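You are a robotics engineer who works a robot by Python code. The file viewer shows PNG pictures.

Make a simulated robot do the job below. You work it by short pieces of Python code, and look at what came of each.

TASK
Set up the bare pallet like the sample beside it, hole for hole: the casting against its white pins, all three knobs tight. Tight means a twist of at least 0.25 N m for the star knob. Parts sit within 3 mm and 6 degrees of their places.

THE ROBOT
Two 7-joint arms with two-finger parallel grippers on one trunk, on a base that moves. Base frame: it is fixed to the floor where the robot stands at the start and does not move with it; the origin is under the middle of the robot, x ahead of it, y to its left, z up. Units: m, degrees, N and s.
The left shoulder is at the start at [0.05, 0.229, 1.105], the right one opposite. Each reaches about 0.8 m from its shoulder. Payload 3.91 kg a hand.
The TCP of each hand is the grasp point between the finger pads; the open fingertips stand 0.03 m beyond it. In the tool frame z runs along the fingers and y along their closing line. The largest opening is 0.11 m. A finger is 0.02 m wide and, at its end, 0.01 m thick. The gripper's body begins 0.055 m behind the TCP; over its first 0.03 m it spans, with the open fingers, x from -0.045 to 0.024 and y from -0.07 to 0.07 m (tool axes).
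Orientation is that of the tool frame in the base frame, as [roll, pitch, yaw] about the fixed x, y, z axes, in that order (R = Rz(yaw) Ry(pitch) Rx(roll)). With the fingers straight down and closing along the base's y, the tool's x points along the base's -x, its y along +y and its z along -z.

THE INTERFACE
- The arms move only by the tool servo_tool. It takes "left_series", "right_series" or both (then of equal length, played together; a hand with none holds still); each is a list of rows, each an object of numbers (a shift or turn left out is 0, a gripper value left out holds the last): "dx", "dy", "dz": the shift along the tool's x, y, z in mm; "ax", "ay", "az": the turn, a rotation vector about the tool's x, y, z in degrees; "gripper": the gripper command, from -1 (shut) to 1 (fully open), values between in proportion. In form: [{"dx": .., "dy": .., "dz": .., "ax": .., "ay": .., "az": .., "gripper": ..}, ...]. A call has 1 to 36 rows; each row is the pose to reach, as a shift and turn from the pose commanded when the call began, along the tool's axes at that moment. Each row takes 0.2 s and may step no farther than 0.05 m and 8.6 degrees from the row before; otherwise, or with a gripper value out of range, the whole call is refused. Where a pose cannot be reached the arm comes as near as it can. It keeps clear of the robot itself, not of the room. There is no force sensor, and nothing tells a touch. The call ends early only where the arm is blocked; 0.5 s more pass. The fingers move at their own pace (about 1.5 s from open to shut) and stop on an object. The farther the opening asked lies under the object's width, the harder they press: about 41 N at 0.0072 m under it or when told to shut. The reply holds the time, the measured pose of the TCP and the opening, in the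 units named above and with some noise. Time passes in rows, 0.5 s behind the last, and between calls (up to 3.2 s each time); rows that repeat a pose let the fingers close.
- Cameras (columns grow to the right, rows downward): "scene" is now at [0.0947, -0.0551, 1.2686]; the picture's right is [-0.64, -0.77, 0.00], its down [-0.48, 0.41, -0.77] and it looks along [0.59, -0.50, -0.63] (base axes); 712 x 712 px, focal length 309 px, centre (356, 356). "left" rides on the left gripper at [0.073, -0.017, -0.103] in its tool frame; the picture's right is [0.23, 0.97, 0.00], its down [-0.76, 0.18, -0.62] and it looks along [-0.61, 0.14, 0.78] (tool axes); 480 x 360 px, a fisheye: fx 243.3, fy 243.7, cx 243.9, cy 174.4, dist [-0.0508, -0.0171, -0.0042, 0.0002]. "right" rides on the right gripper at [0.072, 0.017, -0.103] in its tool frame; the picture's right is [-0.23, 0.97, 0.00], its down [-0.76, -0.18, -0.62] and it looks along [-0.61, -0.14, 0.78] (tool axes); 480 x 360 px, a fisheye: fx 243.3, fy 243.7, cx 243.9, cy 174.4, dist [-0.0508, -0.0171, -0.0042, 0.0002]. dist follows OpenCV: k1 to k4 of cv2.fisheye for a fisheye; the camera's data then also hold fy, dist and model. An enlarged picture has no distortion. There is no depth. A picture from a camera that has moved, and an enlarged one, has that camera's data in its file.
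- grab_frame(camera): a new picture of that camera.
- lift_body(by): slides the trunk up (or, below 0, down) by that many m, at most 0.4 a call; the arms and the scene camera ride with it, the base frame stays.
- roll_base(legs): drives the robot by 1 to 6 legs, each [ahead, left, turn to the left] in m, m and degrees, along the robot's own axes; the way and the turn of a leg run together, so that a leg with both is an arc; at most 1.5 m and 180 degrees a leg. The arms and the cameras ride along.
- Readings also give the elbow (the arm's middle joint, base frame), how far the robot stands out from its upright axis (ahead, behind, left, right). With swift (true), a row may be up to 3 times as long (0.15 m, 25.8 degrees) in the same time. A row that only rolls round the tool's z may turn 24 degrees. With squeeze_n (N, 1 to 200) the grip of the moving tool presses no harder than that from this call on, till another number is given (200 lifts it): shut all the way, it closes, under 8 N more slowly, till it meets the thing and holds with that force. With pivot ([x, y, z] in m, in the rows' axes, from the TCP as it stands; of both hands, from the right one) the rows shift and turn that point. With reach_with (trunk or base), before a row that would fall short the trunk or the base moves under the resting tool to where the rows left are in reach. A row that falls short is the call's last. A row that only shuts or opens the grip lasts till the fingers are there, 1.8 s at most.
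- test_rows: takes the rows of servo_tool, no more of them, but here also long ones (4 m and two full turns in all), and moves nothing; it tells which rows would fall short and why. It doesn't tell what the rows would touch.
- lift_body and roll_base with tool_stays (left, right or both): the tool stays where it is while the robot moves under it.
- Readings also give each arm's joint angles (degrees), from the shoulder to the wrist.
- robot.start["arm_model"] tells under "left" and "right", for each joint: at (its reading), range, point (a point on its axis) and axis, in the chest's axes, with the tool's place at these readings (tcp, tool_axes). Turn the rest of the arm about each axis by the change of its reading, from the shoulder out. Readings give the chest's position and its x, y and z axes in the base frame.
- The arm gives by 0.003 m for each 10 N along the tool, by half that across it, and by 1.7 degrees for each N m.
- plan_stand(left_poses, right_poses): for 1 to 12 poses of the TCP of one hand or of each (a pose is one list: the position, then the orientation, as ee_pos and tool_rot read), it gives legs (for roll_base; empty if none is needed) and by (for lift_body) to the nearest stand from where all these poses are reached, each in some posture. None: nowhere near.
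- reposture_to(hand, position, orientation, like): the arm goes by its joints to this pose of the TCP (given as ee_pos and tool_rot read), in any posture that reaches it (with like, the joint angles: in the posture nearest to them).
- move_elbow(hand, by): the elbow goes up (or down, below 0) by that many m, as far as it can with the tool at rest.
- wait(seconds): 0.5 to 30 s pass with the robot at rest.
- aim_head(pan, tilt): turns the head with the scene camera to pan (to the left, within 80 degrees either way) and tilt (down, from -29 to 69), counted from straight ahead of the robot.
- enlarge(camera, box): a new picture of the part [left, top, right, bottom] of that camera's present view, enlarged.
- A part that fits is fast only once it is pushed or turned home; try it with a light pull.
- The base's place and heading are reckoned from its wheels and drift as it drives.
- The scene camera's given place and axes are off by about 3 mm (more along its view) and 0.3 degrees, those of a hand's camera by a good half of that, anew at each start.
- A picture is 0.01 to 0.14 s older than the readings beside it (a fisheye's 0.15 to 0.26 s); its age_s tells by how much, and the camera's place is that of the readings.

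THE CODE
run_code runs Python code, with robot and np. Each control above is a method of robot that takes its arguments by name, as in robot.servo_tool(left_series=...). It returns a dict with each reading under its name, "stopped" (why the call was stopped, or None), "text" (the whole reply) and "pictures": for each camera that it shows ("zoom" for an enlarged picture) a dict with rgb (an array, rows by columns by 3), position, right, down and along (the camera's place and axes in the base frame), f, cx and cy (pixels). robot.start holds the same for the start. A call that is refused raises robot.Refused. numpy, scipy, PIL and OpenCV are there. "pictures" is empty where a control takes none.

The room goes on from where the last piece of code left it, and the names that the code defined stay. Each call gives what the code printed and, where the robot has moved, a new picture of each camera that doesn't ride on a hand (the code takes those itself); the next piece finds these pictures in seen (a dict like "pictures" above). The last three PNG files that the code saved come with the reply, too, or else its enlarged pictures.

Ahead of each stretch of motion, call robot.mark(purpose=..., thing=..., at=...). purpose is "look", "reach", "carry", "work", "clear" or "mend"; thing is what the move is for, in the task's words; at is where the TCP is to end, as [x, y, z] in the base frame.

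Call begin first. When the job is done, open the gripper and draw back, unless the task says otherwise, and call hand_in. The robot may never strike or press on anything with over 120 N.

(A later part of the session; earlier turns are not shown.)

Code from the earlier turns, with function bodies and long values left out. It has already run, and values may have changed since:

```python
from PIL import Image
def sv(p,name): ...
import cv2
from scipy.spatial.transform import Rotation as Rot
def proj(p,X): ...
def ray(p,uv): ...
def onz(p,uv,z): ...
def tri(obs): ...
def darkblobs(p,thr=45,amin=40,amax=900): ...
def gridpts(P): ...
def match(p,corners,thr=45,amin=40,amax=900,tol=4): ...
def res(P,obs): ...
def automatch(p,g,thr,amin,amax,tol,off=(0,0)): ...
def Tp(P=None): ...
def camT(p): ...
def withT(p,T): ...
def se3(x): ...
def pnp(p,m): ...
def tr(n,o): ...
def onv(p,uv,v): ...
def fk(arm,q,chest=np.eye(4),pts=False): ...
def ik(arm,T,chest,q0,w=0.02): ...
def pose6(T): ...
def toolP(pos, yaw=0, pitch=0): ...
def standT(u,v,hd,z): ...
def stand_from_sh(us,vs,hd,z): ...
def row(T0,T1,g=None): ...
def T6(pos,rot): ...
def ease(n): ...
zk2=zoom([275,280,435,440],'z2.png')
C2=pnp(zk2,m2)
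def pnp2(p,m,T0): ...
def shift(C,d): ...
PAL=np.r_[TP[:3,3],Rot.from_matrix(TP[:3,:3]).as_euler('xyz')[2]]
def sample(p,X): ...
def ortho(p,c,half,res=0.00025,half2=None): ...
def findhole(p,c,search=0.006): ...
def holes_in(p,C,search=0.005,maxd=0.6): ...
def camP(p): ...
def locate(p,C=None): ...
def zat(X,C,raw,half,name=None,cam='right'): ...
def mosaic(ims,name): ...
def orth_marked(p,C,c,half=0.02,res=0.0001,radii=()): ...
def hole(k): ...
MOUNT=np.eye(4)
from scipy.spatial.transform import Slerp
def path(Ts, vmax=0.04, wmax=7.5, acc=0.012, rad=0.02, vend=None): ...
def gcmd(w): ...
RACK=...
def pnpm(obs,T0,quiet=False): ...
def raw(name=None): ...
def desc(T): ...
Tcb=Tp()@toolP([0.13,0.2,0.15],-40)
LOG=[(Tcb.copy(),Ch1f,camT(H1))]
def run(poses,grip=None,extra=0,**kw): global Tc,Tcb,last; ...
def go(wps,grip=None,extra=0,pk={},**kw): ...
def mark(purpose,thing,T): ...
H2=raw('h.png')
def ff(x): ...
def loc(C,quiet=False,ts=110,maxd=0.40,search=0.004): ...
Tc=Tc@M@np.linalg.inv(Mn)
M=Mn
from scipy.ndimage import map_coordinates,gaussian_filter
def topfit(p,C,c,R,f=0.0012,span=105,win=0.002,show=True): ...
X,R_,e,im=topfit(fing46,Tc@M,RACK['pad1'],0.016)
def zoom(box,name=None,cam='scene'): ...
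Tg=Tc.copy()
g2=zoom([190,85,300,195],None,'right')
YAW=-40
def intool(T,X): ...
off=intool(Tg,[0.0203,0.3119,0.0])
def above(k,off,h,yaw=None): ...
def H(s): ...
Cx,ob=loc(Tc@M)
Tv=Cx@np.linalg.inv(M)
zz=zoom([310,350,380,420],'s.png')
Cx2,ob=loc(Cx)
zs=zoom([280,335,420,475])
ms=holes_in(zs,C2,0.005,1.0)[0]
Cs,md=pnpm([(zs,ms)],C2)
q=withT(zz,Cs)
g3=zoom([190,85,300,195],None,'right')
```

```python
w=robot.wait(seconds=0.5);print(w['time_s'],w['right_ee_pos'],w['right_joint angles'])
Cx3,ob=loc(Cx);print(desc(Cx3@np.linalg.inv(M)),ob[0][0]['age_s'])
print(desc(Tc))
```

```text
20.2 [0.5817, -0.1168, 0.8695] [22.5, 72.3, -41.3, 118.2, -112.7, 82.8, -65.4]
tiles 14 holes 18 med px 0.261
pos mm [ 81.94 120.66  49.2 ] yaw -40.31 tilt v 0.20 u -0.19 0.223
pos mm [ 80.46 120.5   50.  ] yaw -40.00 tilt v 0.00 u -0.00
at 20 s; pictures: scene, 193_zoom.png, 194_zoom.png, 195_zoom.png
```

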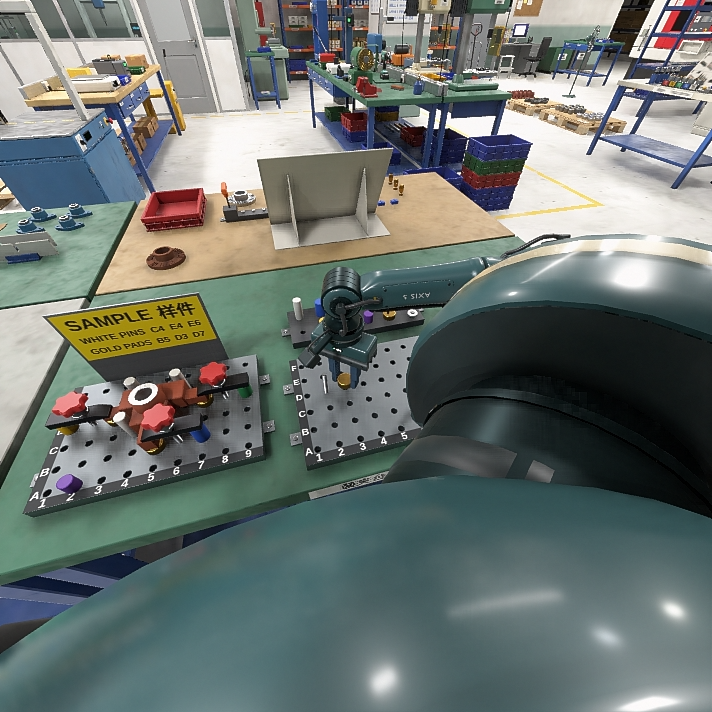

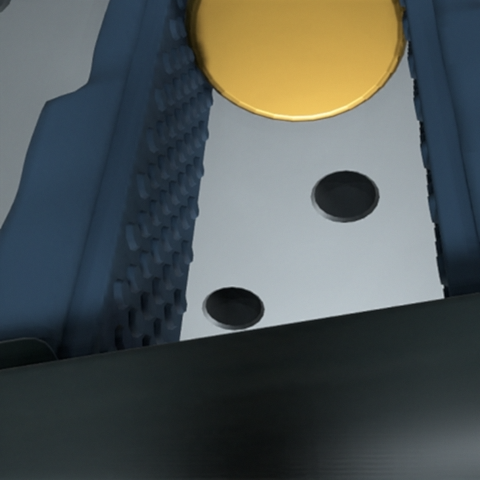

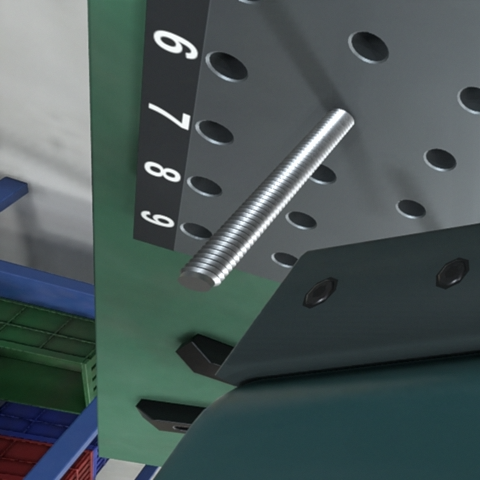

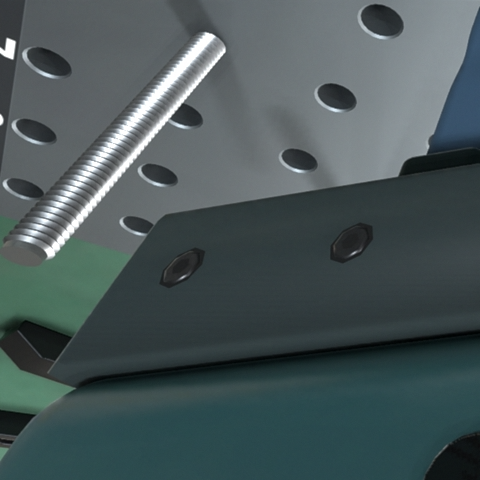

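```python
_loc0=loc
def loc(C,quiet=False,ts=100,maxd=0.33,search=0.004):
    R_=raw();q=withT(R_,C);ks=[(a,b) for a in range(6) for b in range(9)]
    uv=proj(q,[hole(k) for k in ks]);d=np.linalg.norm(np.array([hole(k) for k in ks])-C[:3,3],axis=1)
    vis=[i for i in range(54) if 8<uv[i,0]<472 and 8<uv[i,1]<268-0.19*(uv[i,0]-75) and d[i]<maxd and np.hypot(uv[i,0]-244,uv[i,1]-174)<215 and ks[i] not in USED]
    vis.sort(key=lambda i:d[i]);ps=[];done=set()
    for i in vis:
        if i in done: continue
        best=None
        for ox in (0,-25,25):
            for oy in (0,-25,25):
                x0=int(np.clip(uv[i,0]+ox-ts/2,0,480-ts));y0=int(np.clip(uv[i,1]+oy-ts/2,0,360-ts))
                cov={j for j in vis if x0+17<uv[j,0]<x0+ts-17 and y0+17<uv[j,1]<y0+ts-17}-done
                if best is None or len(cov)>len(best[0]): best=(cov,x0,y0)
        cov,x0,y0=best;done|=cov|{i}
        p=robot.enlarge(camera='right',box=[x0,y0,x0+ts,y0+ts])['pictures']['zoom']
        if p['f']>280: ps.append(p)
    def det(C,search):
        return [(p,{k:v for k,v in holes_in(p,C,search,maxd)[0].items() if k not in USED}) for p in ps]
    obs=det(C,search);n=len(set().union(*[m.keys() for p,m in obs])) if obs else 0
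    if n<4: print('few holes',n);return None,obs
    C1_,md=pnpm(obs,C)
    obs=[(p,{k:uv for k,uv in m.items() if np.linalg.norm(onz(withT(p,C1_),uv,-0.0007)-hole(k))<0.0006}) for p,m in det(C1_,0.001)]
    C1_,md=pnpm(obs,C1_)
    ks=set().union(*[m.keys() for p,m in obs])
    if not quiet: print('tiles',len(ps),'holes',len(ks),'med px',round(md,3))
    return C1_,obs
USED={H('D2'),H('B6'),H('D8')}
def look(update=True,wait=True,**kw):
    global Tc
    if wait: robot.wait(seconds=0.5)
    C,ob=loc(Tc@M,**kw)
    if C is None: return None
    Tv=C@np.linalg.inv(M);print(' cmd ',desc(Tc));print(' seen',desc(Tv))
    if update:
        LOG.append((Tcb.copy(),C,None));Tc=Tv
    return Tv
look(wait=False)
off=off+Tc[:3,:3].T@np.array([-0.00015,-0.0001,0])
mark('carry','gold pad',above(H('D3'),off,0))
go([above(H('D3'),off,0.0155),above(H('D3'),off,0.007)],pk=dict(acc=0.004,rad=0.002))
look(update=False)
zz=zoom([310,350,380,420],'s.png')
```

```text
tiles 13 holes 13 med px 0.084
 cmd  pos mm [ 80.46 120.5   50.  ] yaw -40.00 tilt v 0.00 u -0.00
 seen pos mm [ 81.95 120.58  49.34] yaw -40.31 tilt v 0.22 u -0.07
rows 4 stopped None | read-cmd (tool) mm [-0.2  0.1  1. ] deg [ 0.27 -0.08  0.06] open 0.0307 q [22.4, 70.9, -42.3, 117.2, -114.3, 82.7, -65.8] chest z 1.1993
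tiles 13 holes 12 med px 0.093
 cmd  pos mm [ 80.61 120.6   39.  ] yaw -40.00 tilt v 0.00 u -0.00
 seen pos mm [ 80.35 120.48  39.3 ] yaw -39.89 tilt v -0.27 u -0.03
at 22 s; pictures: scene, s.png
```

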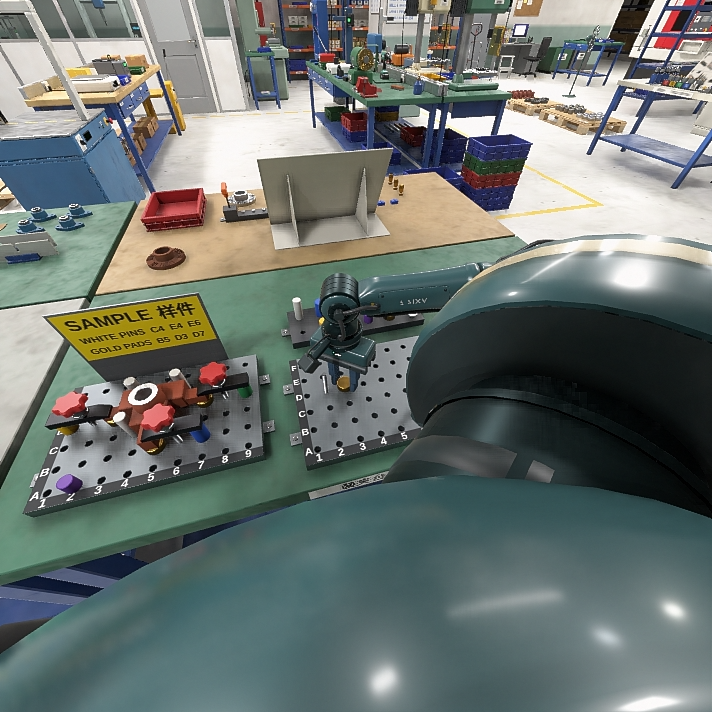

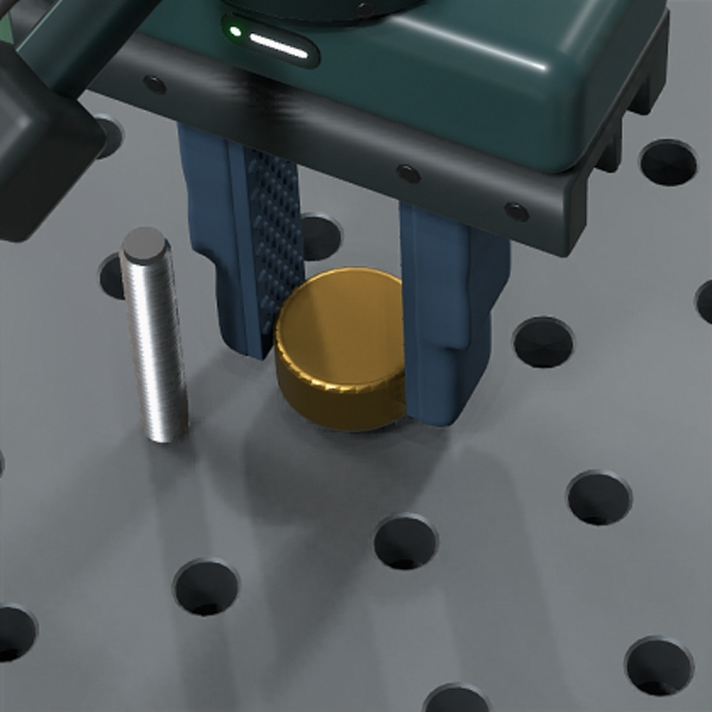

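```python
mark('work','gold pad',above(H('D3'),off,0))
go([above(H('D3'),off,-0.004)],pk=dict(acc=0.004))
look(update=False)
g3=zoom([190,85,300,195],None,'right')
go([above(H('D3'),off,0.0015)],pk=dict(acc=0.004))
look(update=False)
g4=zoom([190,85,300,195],None,'right')
mosaic([g2['rgb'],g3['rgb'],g4['rgb']],'g.png')
```

```text
rows 4 stopped None | read-cmd (tool) mm [-0.6 -0.1 -5. ] deg [ 0.07 -0.08 -0.14] open 0.0307 q [21.9, 70.5, -42.6, 116.4, -115.0, 81.8, -66.2] chest z 1.2001
tiles 12 holes 10 med px 0.147
 cmd  pos mm [ 80.61 120.6   28.  ] yaw -40.00 tilt v 0.00 u -0.00
 seen pos mm [ 80.61 120.92  33.63] yaw -39.85 tilt v 0.06 u -0.04
rows 3 stopped None | read-cmd (tool) mm [-0.7  0.   0.4] deg [ 0.17  0.02 -0.14] open 0.0307 q [22.0, 70.6, -42.6, 116.6, -114.8, 82.0, -66.1] chest z 1.1989
tiles 12 holes 12 med px 0.161
 cmd  pos mm [ 80.61 120.6   33.5 ] yaw -40.00 tilt v 0.00 u -0.00
 seen pos mm [ 80.47 120.97  33.77] yaw -39.86 tilt v -0.15 u -0.14
at 24 s; pictures: scene, g.png
```

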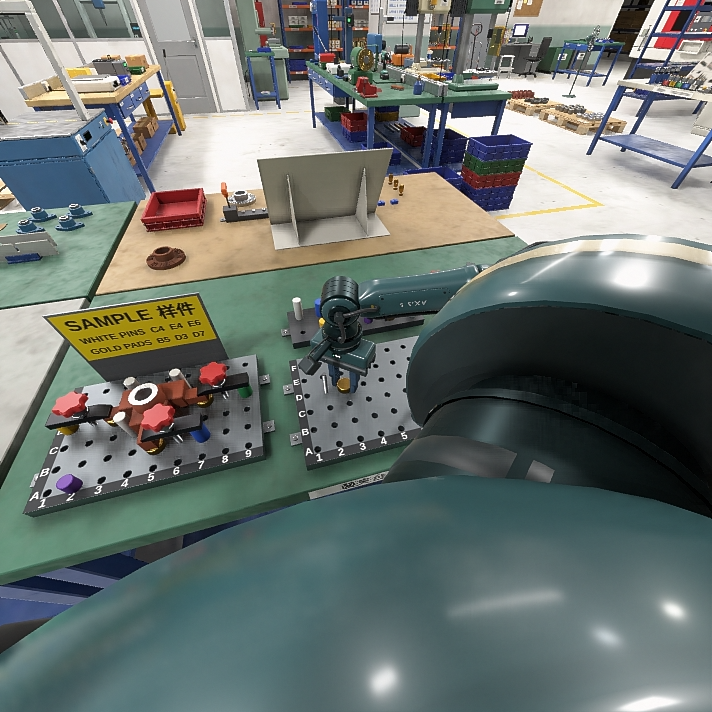

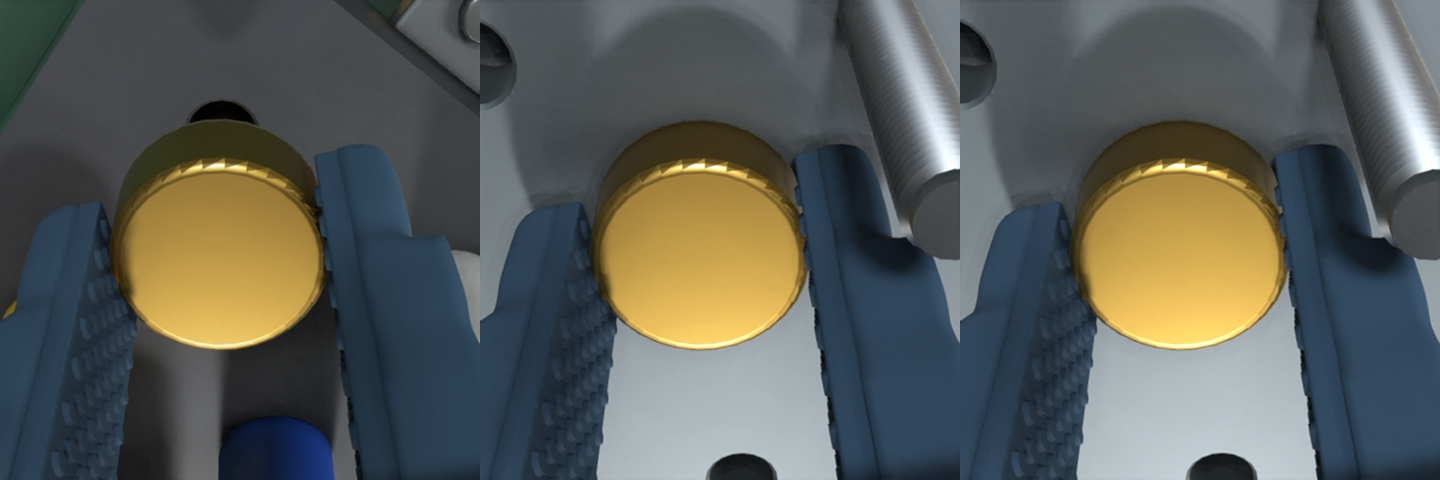

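```python
Cq=loc(Tc@M)[0]
zz=zoom([322,365,368,411],'s.png');zs=zoom([280,335,420,475]);ms=holes_in(zs,Cs,0.003,1.0)[0];Cs,md=pnpm([(zs,ms)],Cs)
ims=[[orth_marked(p,C,(0.08,0.12,z),radii=[rad]) for z,rad in [(0,0.016),(0.0016,0.016),(0.012,0.0148),(0.014,0.0148)]] for p,C in [(g4,Cq),(zz,Cs)]]
Image.fromarray(np.vstack([np.hstack(i) for i in ims])).save('o.png')
zk=zoom([310,295,420,345],'k.png')
```

```text
tiles 12 holes 12 med px 0.166
at 24 s; pictures: s.png, o.png, k.png
```

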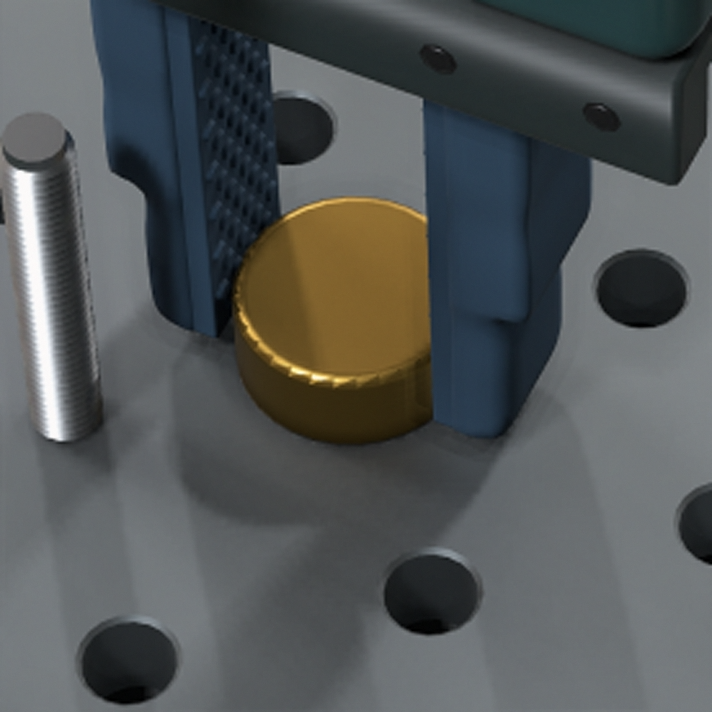

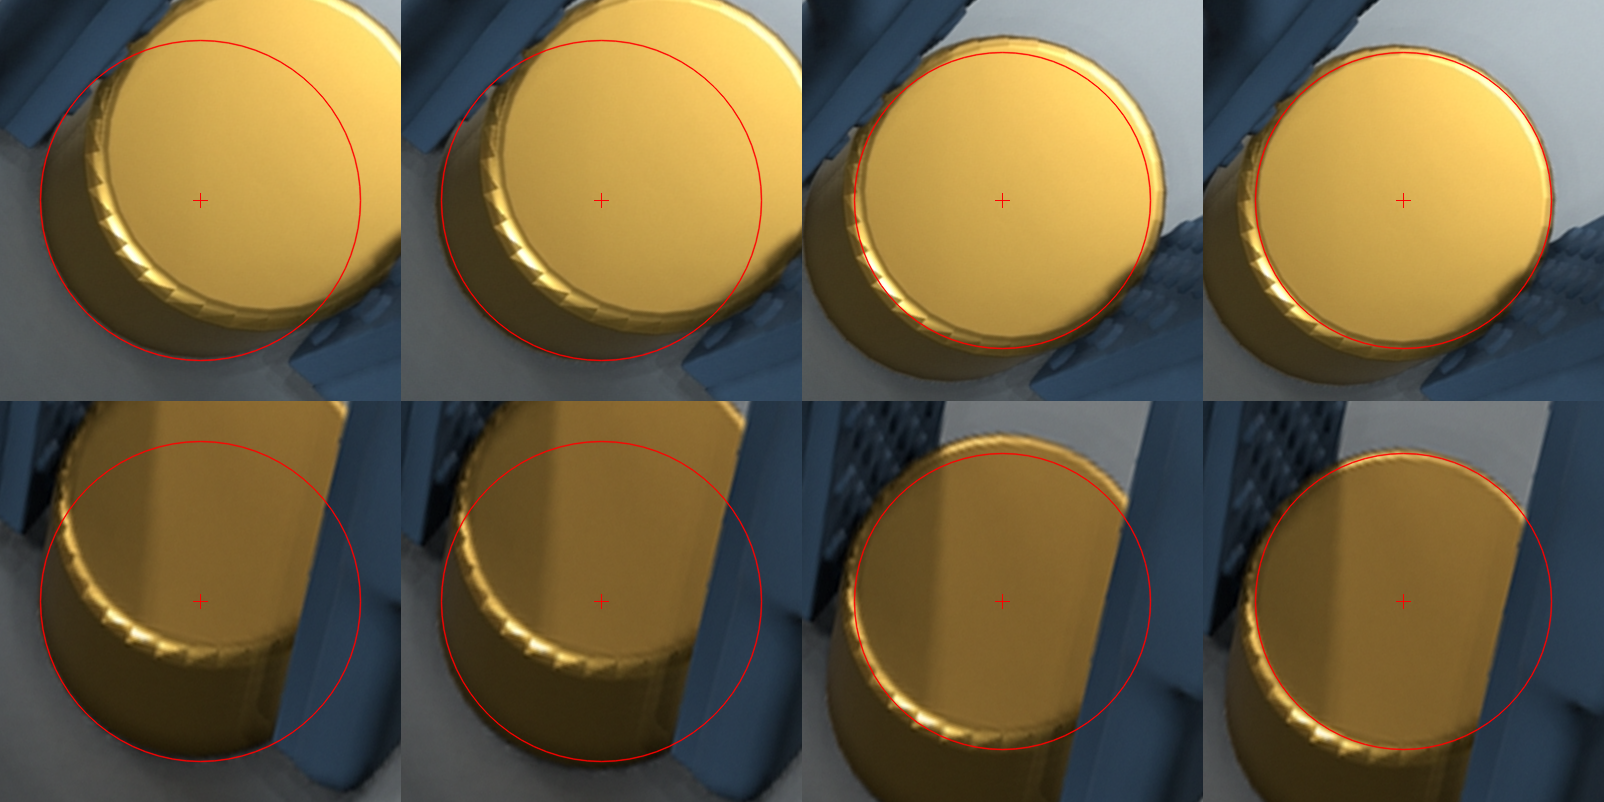

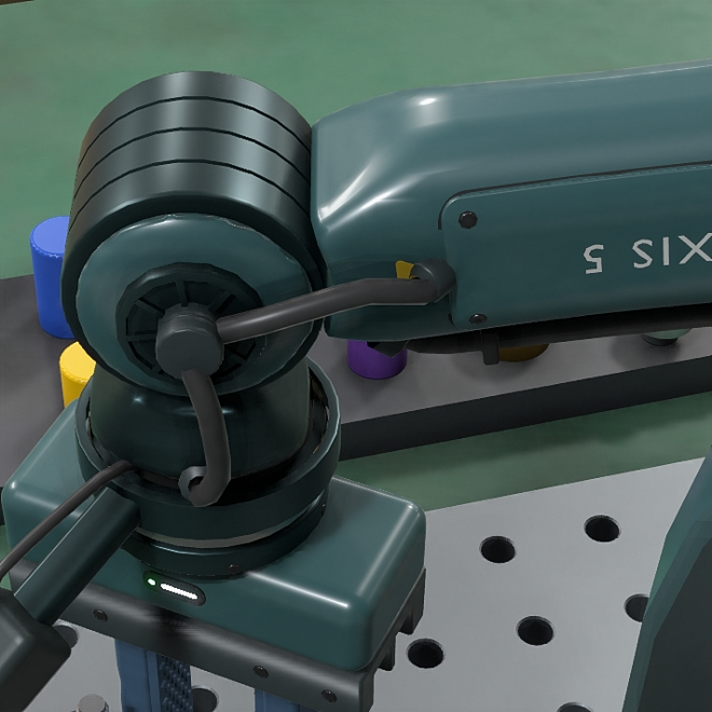

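```python
LOG=[LOG[0]]+LOG[2:]+[(Tcb.copy(),Cq,None)]
def anchor(C,pt=(0,0,0.035),n=8):
    global Tc
    Rp=Rot.from_matrix([(Tb@M@np.linalg.inv(C_))[:3,:3] for Tb,C_,_ in LOG[-n:]]).mean().as_matrix()
    Tv=C@np.linalg.inv(M);T=np.eye(4);T[:3,:3]=Rp.T@Tcb[:3,:3];pt=np.array(pt)
    T[:3,3]=Tv[:3,:3]@pt+Tv[:3,3]-T[:3,:3]@pt;Tc=T
def look(update=True,wait=True,pt=(0,0,0.035),**kw):
    global lastC
    if wait: robot.wait(seconds=0.5)
    C,ob=loc(Tc@M,**kw)
    if C is None: return None
    lastC=C;Tv=C@np.linalg.inv(M);print(' cmd ',desc(Tc));print(' seen',desc(Tv))
    if update: LOG.append((Tcb.copy(),C,None));anchor(C,pt)
    return Tv
anchor(Cq);print(desc(Tc));USED.add(H('D3'))
def up(T,dz):
    T=T.copy();T[2,3]+=dz;return T
def release(w,thing):
    mark('clear',thing,Tc);
    return run([Tc],grip=w)
def fetch(name,thing,z,w,via,w0=None,hover=0.03,yaw=None):
    # let go (opening w0), rise, travel through via, come down round the part and close
    x,y,_=RACK[name];yaw=YAW if yaw is None else yaw
    T=toolP([x,y,z],yaw);mark('reach',thing,T)
    P=path([Tc]+via+[up(T,hover),T],acc=0.010,rad=0.012)
    gs=[w0 if (w0 and i<3) else w for i in range(len(P))]
    run(P+[T],grip=gs+[0])
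    return T
release(0.046,'gold pad')
Tg=fetch('pad2','gold pad',0.0315,0.046,[up(Tc,0.03)],hover=0.032)
g1=zoom([190,85,300,195],None,'right')
X1,R_,e,im1=topfit(g1,Tc@M,RACK['pad2'],0.0153,f=0.0004,span=60,win=0.0025);print(X1,R_,e)
mosaic([im1],'o.png');sv(raw(),'h.png')
```

```text
pos mm [ 80.48 120.9   33.77] yaw -39.85 tilt v -0.12 u -0.03
rows 1 stopped None | read-cmd (tool) mm [-0.6  0.   0.3] deg [ 0.27  0.02 -0.04] open 0.046 q [22.0, 70.5, -42.6, 116.6, -114.9, 82.0, -66.1] chest z 1.1991
rows 12 stopped None | read-cmd (tool) mm [-0.9  0.2 -0.2] deg [-0.02  0.26 -0.18] open 0.0307 q [40.5, 58.4, -41.5, 69.2, -113.0, 85.0, -103.9] chest z 1.1991
[0.1324 0.3122 0.012 ] 0.015297717153226158 4.31480859840633e-05
at 29 s; pictures: scene, o.png, h.png
```

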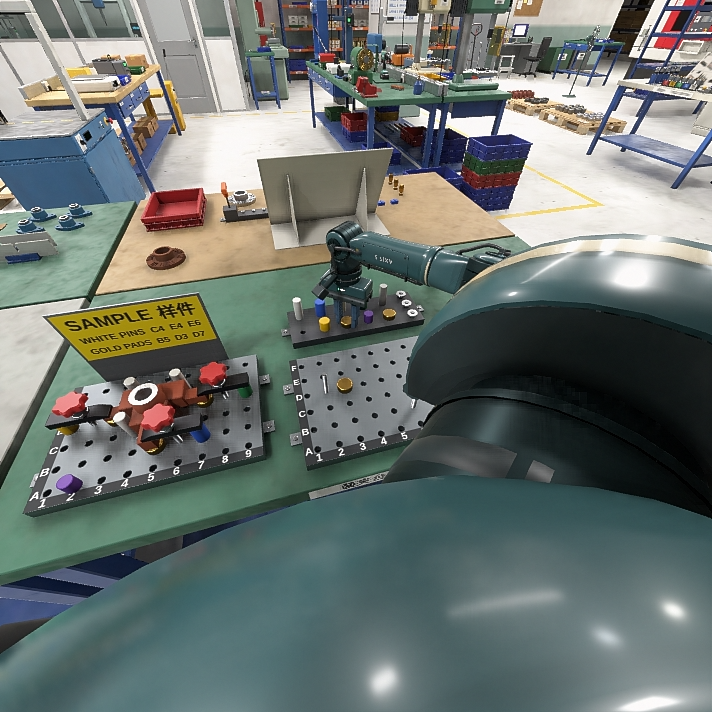

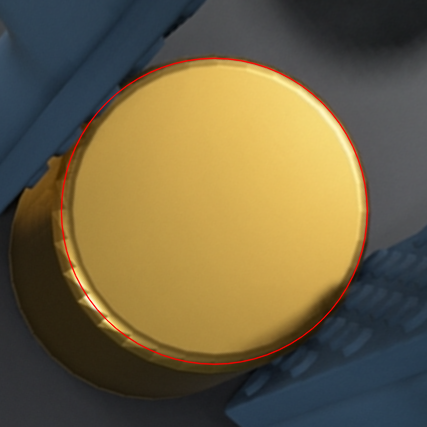

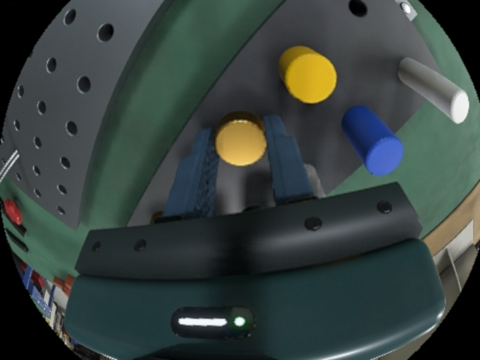

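```python
OB={}
def cyl(x,y,r,z0,z1):
    th=np.linspace(0,2*np.pi,20,endpoint=False);zs=np.linspace(z0,z1,max(2,int((z1-z0)/0.004)+1))
    P=[[x+r*np.cos(t),y+r*np.sin(t),z] for t in th for z in zs]+[[x+r*.5*np.cos(t),y+r*.5*np.sin(t),z1] for t in th[::2]]+[[x,y,z1]]
    return np.array(P)
RAD=dict(pad=0.016,pin=0.008,yellow=0.0125,blue=0.0125,green=0.0125,purple=0.011)
def rad_(n): return RAD[n.rstrip('123')]
for n,(x,y,z) in RACK.items():
    if n not in('pad1','pad2'): OB[n]=cyl(x,y,rad_(n),0,z)
OB['pad1']=cyl(0.08,0.12,0.016,0,0.014)
for n,(x,y,z) in dict(sD2=(0.04,0.12,0.060),sB6=(0.2,0.04,0.076),sD8=(0.28,0.12,0.068)).items(): OB[n]=cyl(x,y,0.0045,0,z)
for i,y in enumerate((0.299,0.340,0.382)): OB['w%d'%(i+1)]=cyl(0.302,y,0.012,0,0.013)
def boxd(Q,lo,hi): 
    d=np.maximum(np.array(lo)-Q,Q-np.array(hi));return np.linalg.norm(np.maximum(d,0),axis=1)+np.minimum(d.max(1),0)
def clear(poses,w,held=None,skip=(),dense=4):
    Ps=[Tc]+list(poses);best={}
    for a,b in zip(Ps[:-1],Ps[1:]):
        sl=Slerp([0,1],Rot.from_matrix([a[:3,:3],b[:3,:3]]))
        for t in np.arange(1,dense+1)/dense:
            R_=sl(t).as_matrix();p_=a[:3,3]*(1-t)+b[:3,3]*t
            for n,P in OB.items():
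                if n in skip or np.linalg.norm(P[-1,:2]-p_[:2])>0.25: continue
                Q=(P-p_)@R_;Qa=Q.copy();Qa[:,1]=abs(Qa[:,1]);h=w/2
                d=min(boxd(Qa,[-0.01,h,0.008],[0.01,h+0.011,0.03]).min(),boxd(Qa,[-0.012,h,-0.055],[0.012,h+0.019,0.008]).min(),
                      boxd(Q,[-0.045,-0.07,-0.12],[0.03,0.07,-0.055]).min(),boxd(Q,[0.05,-0.015,-0.15],[0.115,0.055,-0.085]).min())
                if held:
                    for lo,hi in held: d=min(d,boxd(Q,lo,hi).min())
                best[n]=min(best.get(n,1),d)
    o=sorted(best.items(),key=lambda x:x[1])[:3];print(' clearance mm',[(n,round(float(d)*1e3,1)) for n,d in o]);return o[0][1] if o else 1
def heldcyl(off,R): return [([off[0]-R*.9,-R*.9,-0.02],[off[0]+R*.9,R*.9,off[2]]),([off[0]-0.006,-0.006,0],[off[0]+0.006,0.006,off[2]+0.014])]
def carry(name,thing,k,off,via,lift=0.03,R=None,h=0.018):
    OB.pop(name,None);mark('carry',thing,above(k,off,0))
    P=path([Tc,up(Tc,lift)]+via+[above(k,off,h)],acc=0.010,rad=0.010)
    d=clear(P,2*rad_(name),heldcyl(off,rad_(name)));assert d>0.003
    run(P);return look(pt=off+[0,0,0.01])
def insert(name,thing,k,off,top,press=0.003):
    go([above(k,off,0.0155),above(k,off,-press)],pk=dict(acc=0.004,rad=0.002,vmax=0.008))
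    USED.add(k);OB[name]=cyl(k[1]*0.04,k[0]*0.04,rad_(name),0,top)
    Tv=look(update=False);s=(Tv@np.r_[off,1])[:3]-[k[1]*0.04,k[0]*0.04,0];print(' seat error mm',(s*1e3).round(2));return s
off=intool(Tg,[X1[0]-0.0001,X1[1]-0.0001,-0.002]);off[1]=0;print(off)
Tv=carry('pad2','gold pad',H('B5'),off,[toolP([0.133,0.10,0.062],YAW)])
g2=zoom([190,85,300,195],None,'right')
X2,R_,e,im2=topfit(g2,Tg@M,RACK['pad2'],0.0153,f=0.0004,span=60,win=0.0015);print(X2-X1,R_)
if np.linalg.norm(X2-X1)<0.0007 and np.linalg.norm(Tv[:3,3]-above(H('B5'),off,0.018)[:3,3])<0.004:
    insert('pad2','gold pad',H('B5'),off,0.014)
sv(raw(),'h.png')
```

```text
[-0.0001  0.      0.0335]
 clearance mm [('sB6', 6.2), ('yellow', 12.8), ('purple', 14.8)]
rows 12 stopped None | read-cmd (tool) mm [-0.2  0.2  0.9] deg [-0.02  0.36 -0.18] open 0.0307 q [10.0, 98.5, -49.5, 135.8, -114.3, 57.0, -56.7] chest z 1.1991
tiles 11 holes 6 med px 0.097
 cmd  pos mm [159.94  39.93  51.5 ] yaw -40.00 tilt v 0.00 u -0.00
 seen pos mm [160.56  39.66  50.55] yaw -39.72 tilt v 0.80 u -0.14
[-0.0006 -0.0007  0.    ] 0.01620473030979553
at 32 s; pictures: scene, h.png
```

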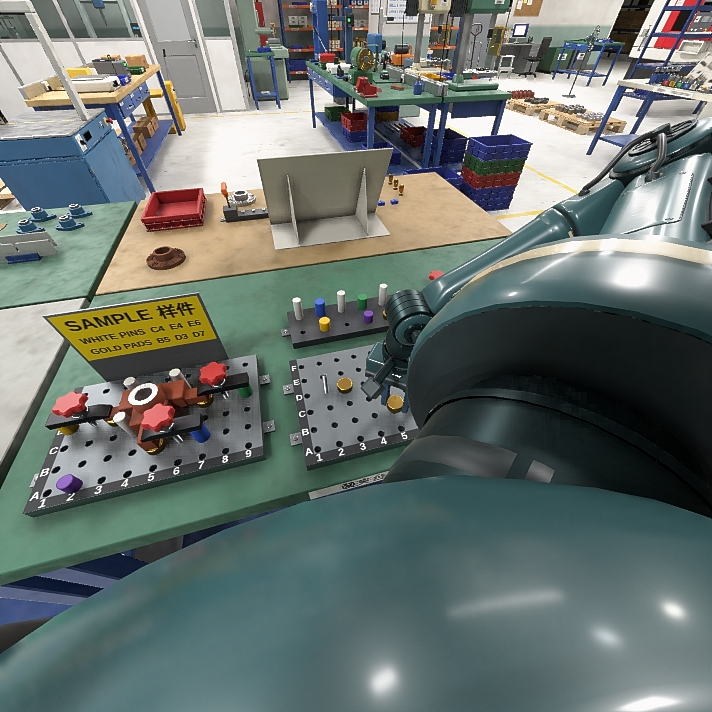

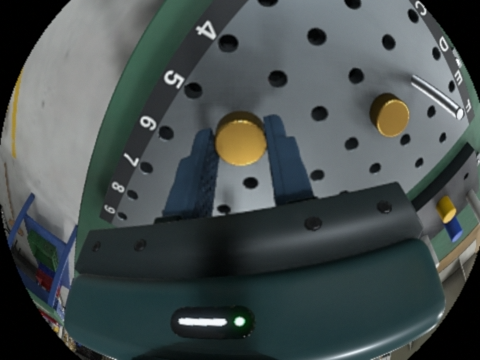

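```python
Cb_,ob=loc(Tc@M)
pat=[]
for k in [(0,3),(1,3),(1,2),(2,3),(2,4),(2,5),(0,4),(0,5),(3,3),(3,4)]:
    best=None
    for p,m in ob:
        uv=proj(withT(p,Cb_),hole(k))[0];mg=min(uv.min(),480-uv.max())
        if best is None or mg>best[0]: best=(mg,p)
    pat.append(orth_marked(best[1],Cb_,np.r_[hole(k)[:2],0],half=0.011,res=0.00008,radii=[0.008]))
Image.fromarray(np.vstack([np.hstack(pat[:5]),np.hstack(pat[5:])])).save('o.png');print([list(m) for p,m in ob])
mosaic([g1['rgb'],g2['rgb']],'g.png')
```

```text
tiles 11 holes 5 med px 0.123
[[], [(1, 2), (1, 3), (2, 2)], [], [(1, 2), (2, 2), (2, 3)], [(2, 3)], [], [(2, 5)], [], [], [], []]
at 32 s; pictures: o.png, g.png
```

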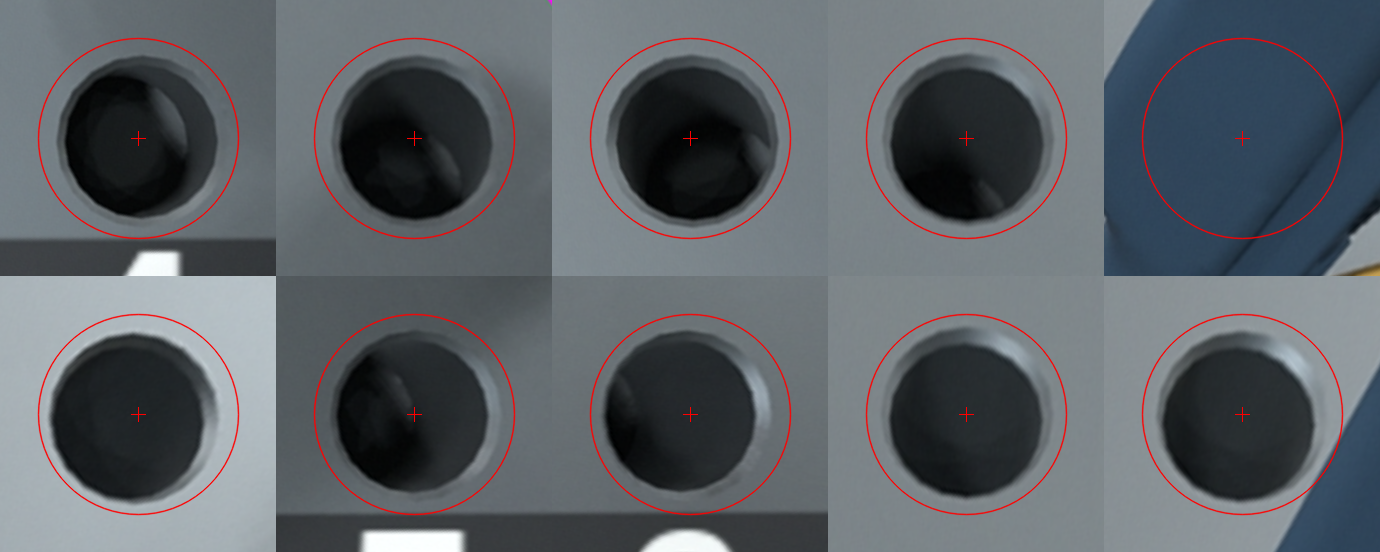

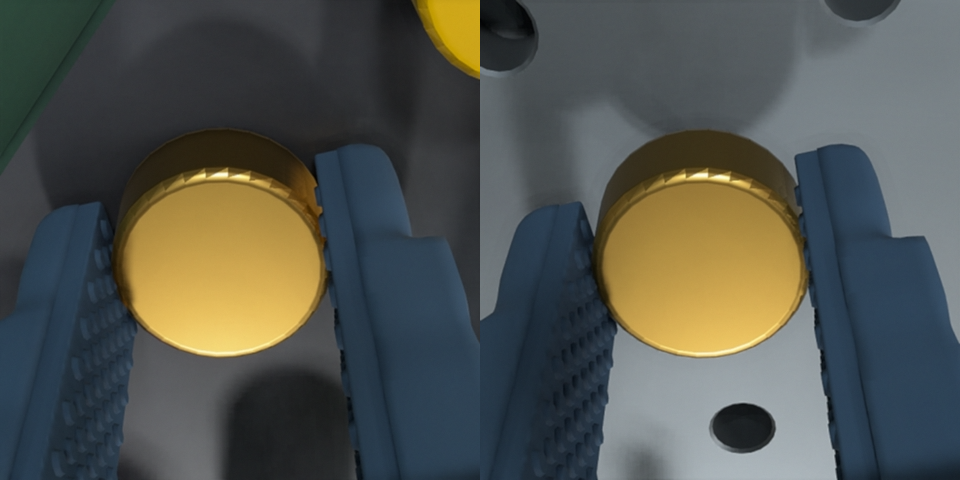

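```python
def findhole(p,c,search=0.006):
    res=0.00015;im,X=ortho(p,c,0.0086+search,res)
    g=im.astype(np.float32).mean(2);bad=(im[...,0]>250)&(im[...,1]<5)
    n=g.shape[0];yy,xx=np.mgrid[:n,:n]
    k=int(0.008/res);a=np.hypot(*np.mgrid[-k:k+1,-k:k+1])*res*1e3
    tpl=np.clip((a-6.1)/0.6+.5,0,1).astype(np.float32)
    sc=cv2.matchTemplate(g,tpl,cv2.TM_CCOEFF_NORMED);_,mx,_,lc=cv2.minMaxLoc(sc)
    if mx<0.7: return None
    cx,cy=float(lc[0]+k),float(lc[1]+k)
    if bad[np.hypot(xx-cx,yy-cy)<k].any(): return None
    th=np.linspace(0,2*np.pi,60,endpoint=False);cs,sn=np.cos(th),np.sin(th)
    sh=(c[:2]-p['position'][:2])/(p['position'][2]-c[2])*0.7   # outer rim's parallax, mm
    r0=np.minimum(6.15,6.9+sh[0]*cs-sh[1]*sn)/(res*1e3);gs=gaussian_filter(g,0.7)
    for w in (6,3):
        dr=np.arange(-w,w+.01,0.25);rr=r0[:,None]+dr
        pr=map_coordinates(gs,[cy+sn[:,None]*rr,cx+cs[:,None]*rr],order=1);gr=np.gradient(pr,axis=1)
        d=dr[gr.argmax(1)];st=gr.max(1)
        A_=np.c_[np.ones(60),cs,sn];co=np.zeros(3);wt=np.ones(60)
        for _ in range(8):
            co=np.linalg.lstsq(A_*wt[:,None],d*wt,rcond=None)[0];e=A_@co-d;wt=1/np.sqrt(1+(e/0.8)**2)
        cx+=co[1];cy+=co[2]
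    inl=np.mean(abs(e)<1.6)
    if inl<0.68 or abs(co[0])>2.2 or np.percentile(st,15)<0.4: return None
    return np.array([X[0,0,0]+cx*res,X[0,0,1]-cy*res,c[2]]),6.15+co[0]*res*1e3,np.median(abs(e))*res*1e3
LOG.pop()
Tv=look(wait=False,pt=off+[0,0,0.01])
```

```text
tiles 11 holes 16 med px 0.062
 cmd  pos mm [160.1   39.58  50.55] yaw -39.93 tilt v 0.20 u -0.03
 seen pos mm [159.81  39.83  50.59] yaw -39.84 tilt v 0.20 u -0.05
at 32 s; pictures: 333_zoom.png, 334_zoom.png, 335_zoom.png
```

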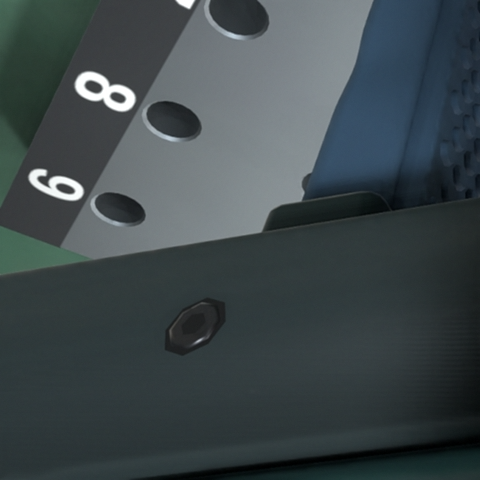

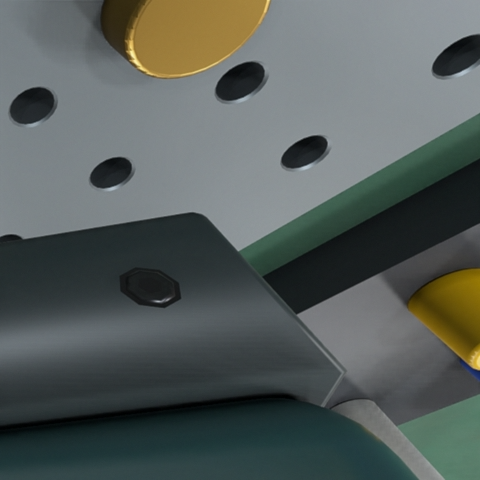

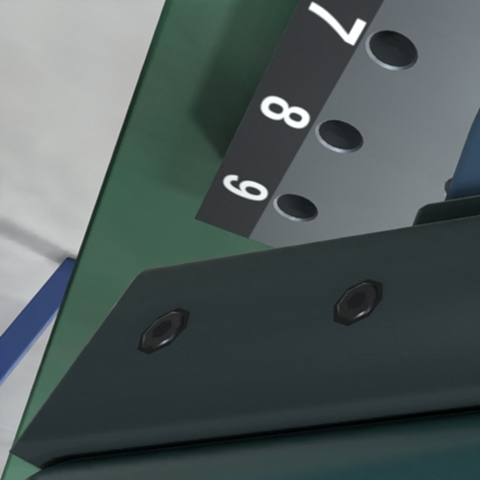

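```python
def fetch(name,thing,z,w,via,w0=None,hover=0.03,yaw=None):
    x,y,_=RACK[name];yaw=YAW if yaw is None else yaw
    T=toolP([x,y,z],yaw);mark('reach',thing,T)
    P=path([Tc]+via+[up(T,hover),T],acc=0.010,rad=0.012)
    gs=[w0 if (w0 and i<3) else w for i in range(len(P))]
    d=min(clear(P,w),clear(P[:4],w0) if w0 else 1);assert d>0.002
    run(P+[T],grip=gs+[0])
    return T
def inhand(name,Tg,R,f,span=60,win=0.0015):
    uv=proj(withT(H2,Tg@M),RACK[name])[0];g=zoom([uv[0]-50,uv[1]-50,uv[0]+50,uv[1]+50],None,'right')
    X,R_,e,im=topfit(g,Tg@M,RACK[name],R,f=f,span=span,win=win)
    off=intool(Tg,[X[0],X[1],-0.002]);print(' in hand: off mm',(off*1e3).round(2),'R',round(R_*1e3,2),'res',round(e*1e3,2));return off,im,g
s=insert('pad2','gold pad',H('B5'),off,0.014)
assert abs(s[2])<0.001
release(0.046,'gold pad')
Tg=fetch('pad3','gold pad',0.0315,0.046,[up(Tc,0.025),toolP([0.14,0.10,0.066],YAW)],hover=0.032)
off,im,g1=inhand('pad3',Tg,0.0153,0.0004);mosaic([im],'o.png');sv(raw(),'h.png')
```

```text
rows 5 stopped None | read-cmd (tool) mm [-0.4  1.  -1. ] deg [ 0.05  0.3  -0.23] open 0.0307 q [8.7, 95.5, -50.4, 133.6, -117.2, 56.9, -56.3] chest z 1.1993
tiles 10 holes 13 med px 0.085
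 cmd  pos mm [159.94  39.93  30.5 ] yaw -40.00 tilt v 0.00 u -0.00
 seen pos mm [159.93  40.14  33.19] yaw -39.82 tilt v 0.16 u -0.05
 seat error mm [-0.11  0.18 -0.31]
rows 1 stopped None | read-cmd (tool) mm [-1.4 -0.   0.1] deg [ 0.05  0.3  -0.23] open 0.0458 q [8.6, 95.2, -50.6, 133.4, -117.6, 56.9, -56.2] chest z 1.199
 clearance mm [('sB6', 1.7), ('pad2', 6.6), ('pad3', 7.0)]
Traceback (most recent call last):
  File "code40", line 17, in <module>
    Tg=fetch('pad3','gold pad',0.0315,0.046,[up(Tc,0.025),toolP([0.14,0.10,0.066],YAW)],hover=0.032)
  File "code40", line 7, in fetch
    d=min(clear(P,w),clear(P[:4],w0) if w0 else 1);assert d>0.002
                                                          ^^^^^^^
AssertionError
at 35 s; pictures: scene, 348_zoom.png, 349_zoom.png, 350_zoom.png
```

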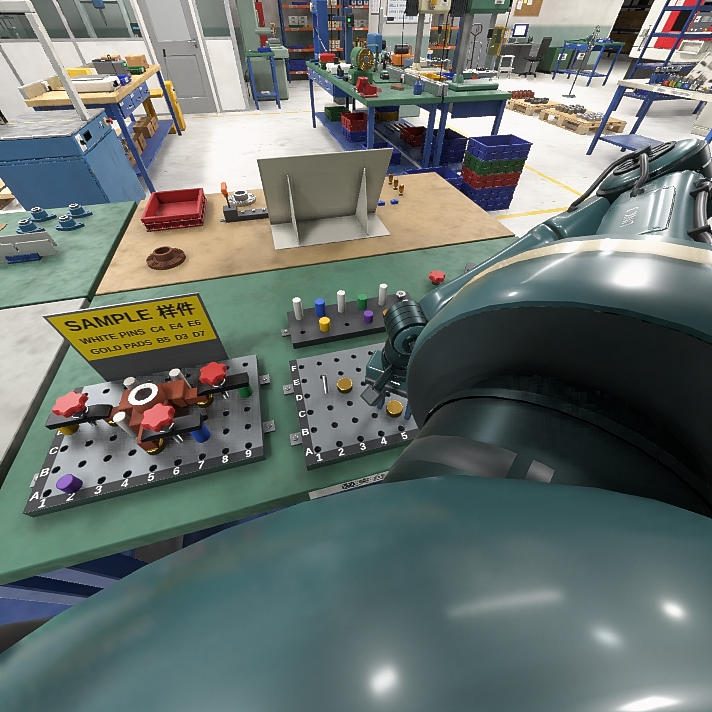

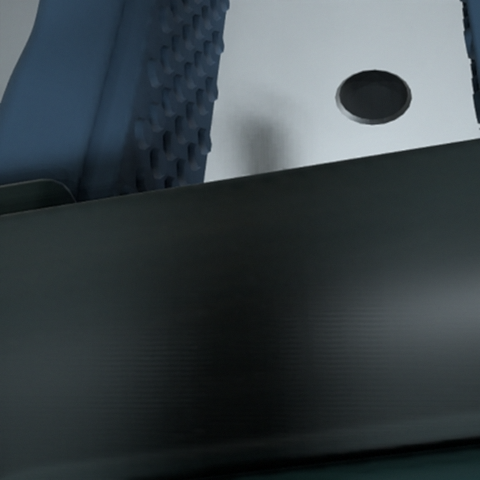

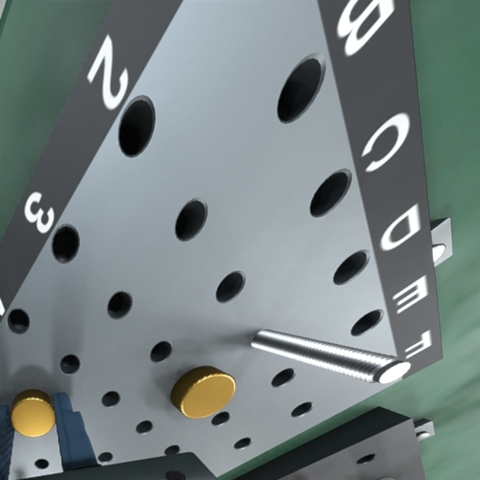

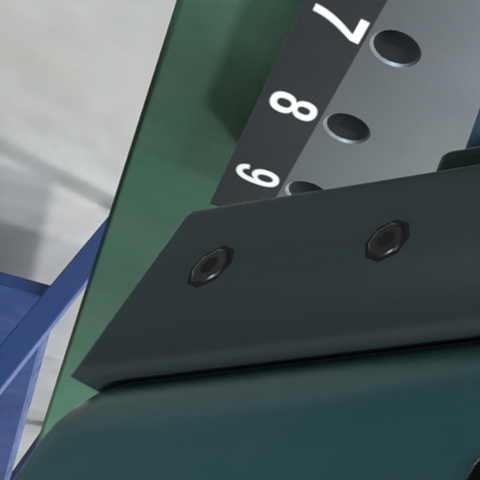

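```python
Tg=fetch('pad3','gold pad',0.0315,0.046,[up(Tc,0.028),toolP([0.128,0.082,0.066],YAW)],hover=0.032)
off,im,g1=inhand('pad3',Tg,0.0153,0.0004);mosaic([im],'o.png');sv(raw(),'h.png')
```

```text
clearance mm [('sB6', 6.7), ('pad2', 7.0), ('pad3', 7.0)]
rows 15 stopped None | read-cmd (tool) mm [-0.  -0.2 -0.5] deg [-0.05  0.    0.08] open 0.0303 q [30.1, 69.7, -36.1, 66.8, -104.6, 79.3, -115.5] chest z 1.1991
 in hand: off mm [ 1.27  0.4  33.5 ] R 15.14 res 0.0
at 39 s; pictures: scene, o.png, h.png
```

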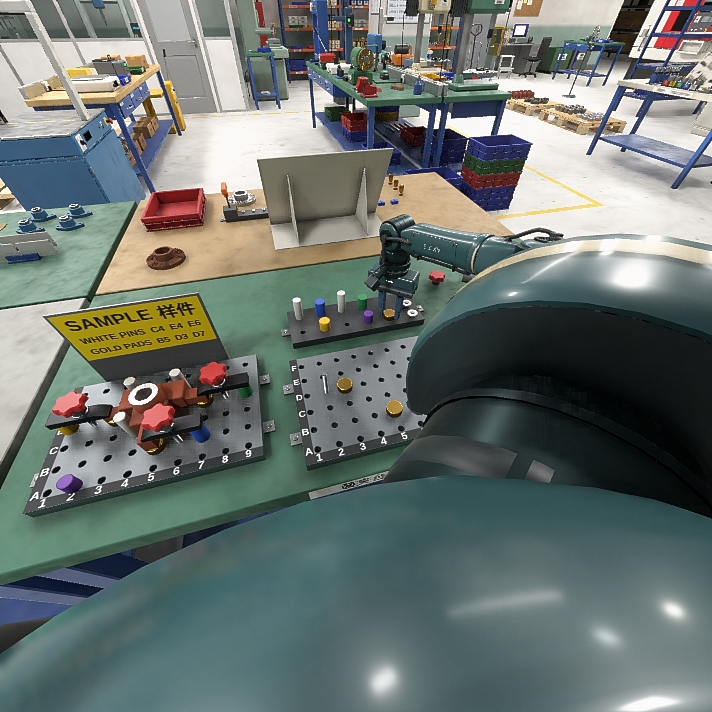

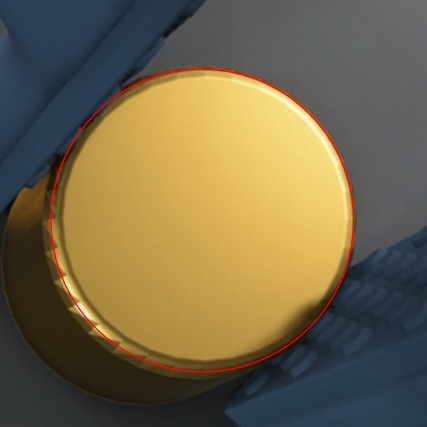

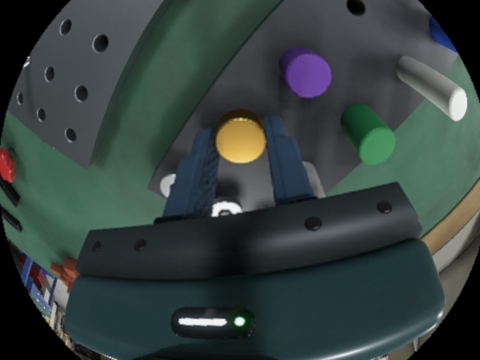

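```python
EXTRA={'pad1':np.array([0.0203,0.312,-0.0027]),'pad2':np.array([0.1323,0.312,-0.0027])}
def hole(k): return EXTRA[k] if isinstance(k,str) else np.array([k[1]*0.04,k[0]*0.04,-0.0007])
def allk(): return [(a,b) for a in range(6) for b in range(9) if (a,b) not in USED]+list(EXTRA)
def holes_in(p,C,search=0.005,maxd=0.6):
    q=withT(p,C);m={};rad=[]
    for k in allk():
        X=hole(k);uv=proj(q,X)[0]
        if (X-C[:3,3])@C[:3,2]<0.01 or not(3<uv[0]<p['rgb'].shape[1]-3 and 3<uv[1]<p['rgb'].shape[0]-3) or np.linalg.norm(X-C[:3,3])>maxd: continue
        f=findhole(q,X,search)
        if f: m[k]=proj(q,f[0])[0];rad.append(f[1])
    return m,rad
def loc(C,quiet=False,ts=100,maxd=0.33,search=0.004):
    R_=raw();q=withT(R_,C);ks=allk()
    uv=proj(q,[hole(k) for k in ks]);d=np.linalg.norm(np.array([hole(k) for k in ks])-C[:3,3],axis=1)
    vis=[i for i in range(len(ks)) if 5<uv[i,0]<475 and 5<uv[i,1]<245-0.19*(uv[i,0]-75) and d[i]<maxd and np.hypot(uv[i,0]-244,uv[i,1]-174)<222]
    vis.sort(key=lambda i:d[i]);ps=[];done=set()
    for i in vis:
        if i in done: continue
        t=ts if np.hypot(uv[i,0]-244,uv[i,1]-174)<170 else 64;mg=17 if t==ts else 12
        best=None
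        for ox in (0,-t/4,t/4):
            for oy in (0,-t/4,t/4):
                x0=int(np.clip(uv[i,0]+ox-t/2,0,480-t));y0=int(np.clip(uv[i,1]+oy-t/2,0,360-t))
                cov={j for j in vis if x0+mg<uv[j,0]<x0+t-mg and y0+mg<uv[j,1]<y0+t-mg}-done
                if best is None or len(cov)>len(best[0]): best=(cov,x0,y0)
        cov,x0,y0=best;done|=cov|{i}
        p=robot.enlarge(camera='right',box=[x0,y0,x0+t,y0+t])['pictures']['zoom']
        if p['f']>250: ps.append(p)
    det=lambda C,search:[(p,holes_in(p,C,search,maxd)[0]) for p in ps]
    obs=det(C,search);n=len(set().union(*[m.keys() for p,m in obs])) if obs else 0
    if n<4: print('few holes',n);return None,obs
    C1_,md=pnpm(obs,C)
    obs=[(p,{k:uv for k,uv in m.items() if np.linalg.norm(onz(withT(p,C1_),uv,hole(k)[2])-hole(k))<0.0007}) for p,m in det(C1_,0.001)]
    C1_,md=pnpm(obs,C1_)
    ks=set().union(*[m.keys() for p,m in obs])
    if not quiet: print('tiles',len(ps),'holes',len(ks),[k for k in ks if isinstance(k,str)],'med px',round(md,3))
    return C1_,obs
Tv=look(update=False,wait=False)
X,R_,e,im=topfit(g1,Tv@M,RACK['pad3'],0.0153,f=0.0004,span=60,win=0.0015);print(X,R_,intool(Tv,[X[0],X[1],-0.002]))
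ims=[im]
Hh=raw()
for n in ('purple','green','pin2'):
    p_=zat(np.array(RACK[n])-[0,0,0.008],lastC,Hh,40);ims.append(cv2.resize(np.vstack([orth_marked(p_,lastC,RACK[n],radii=[rad_(n)]),orth_marked(p_,lastC,RACK[n][:2]+(-0.002,),radii=[rad_(n)])]),(401,802)))
mosaic(ims[1:],'o.png')
```

```text
tiles 4 holes 7 ['pad2'] med px 0.084
 cmd  pos mm [244.3 312.   31.5] yaw -40.00 tilt v 0.00 u -0.00
 seen pos mm [244.83 311.8   32.66] yaw -40.13 tilt v 0.07 u 0.14
[0.2443 0.3116 0.012 ] 0.015259387370035134 [0.0006 0.0002 0.0347]
at 39 s; pictures: o.png
```

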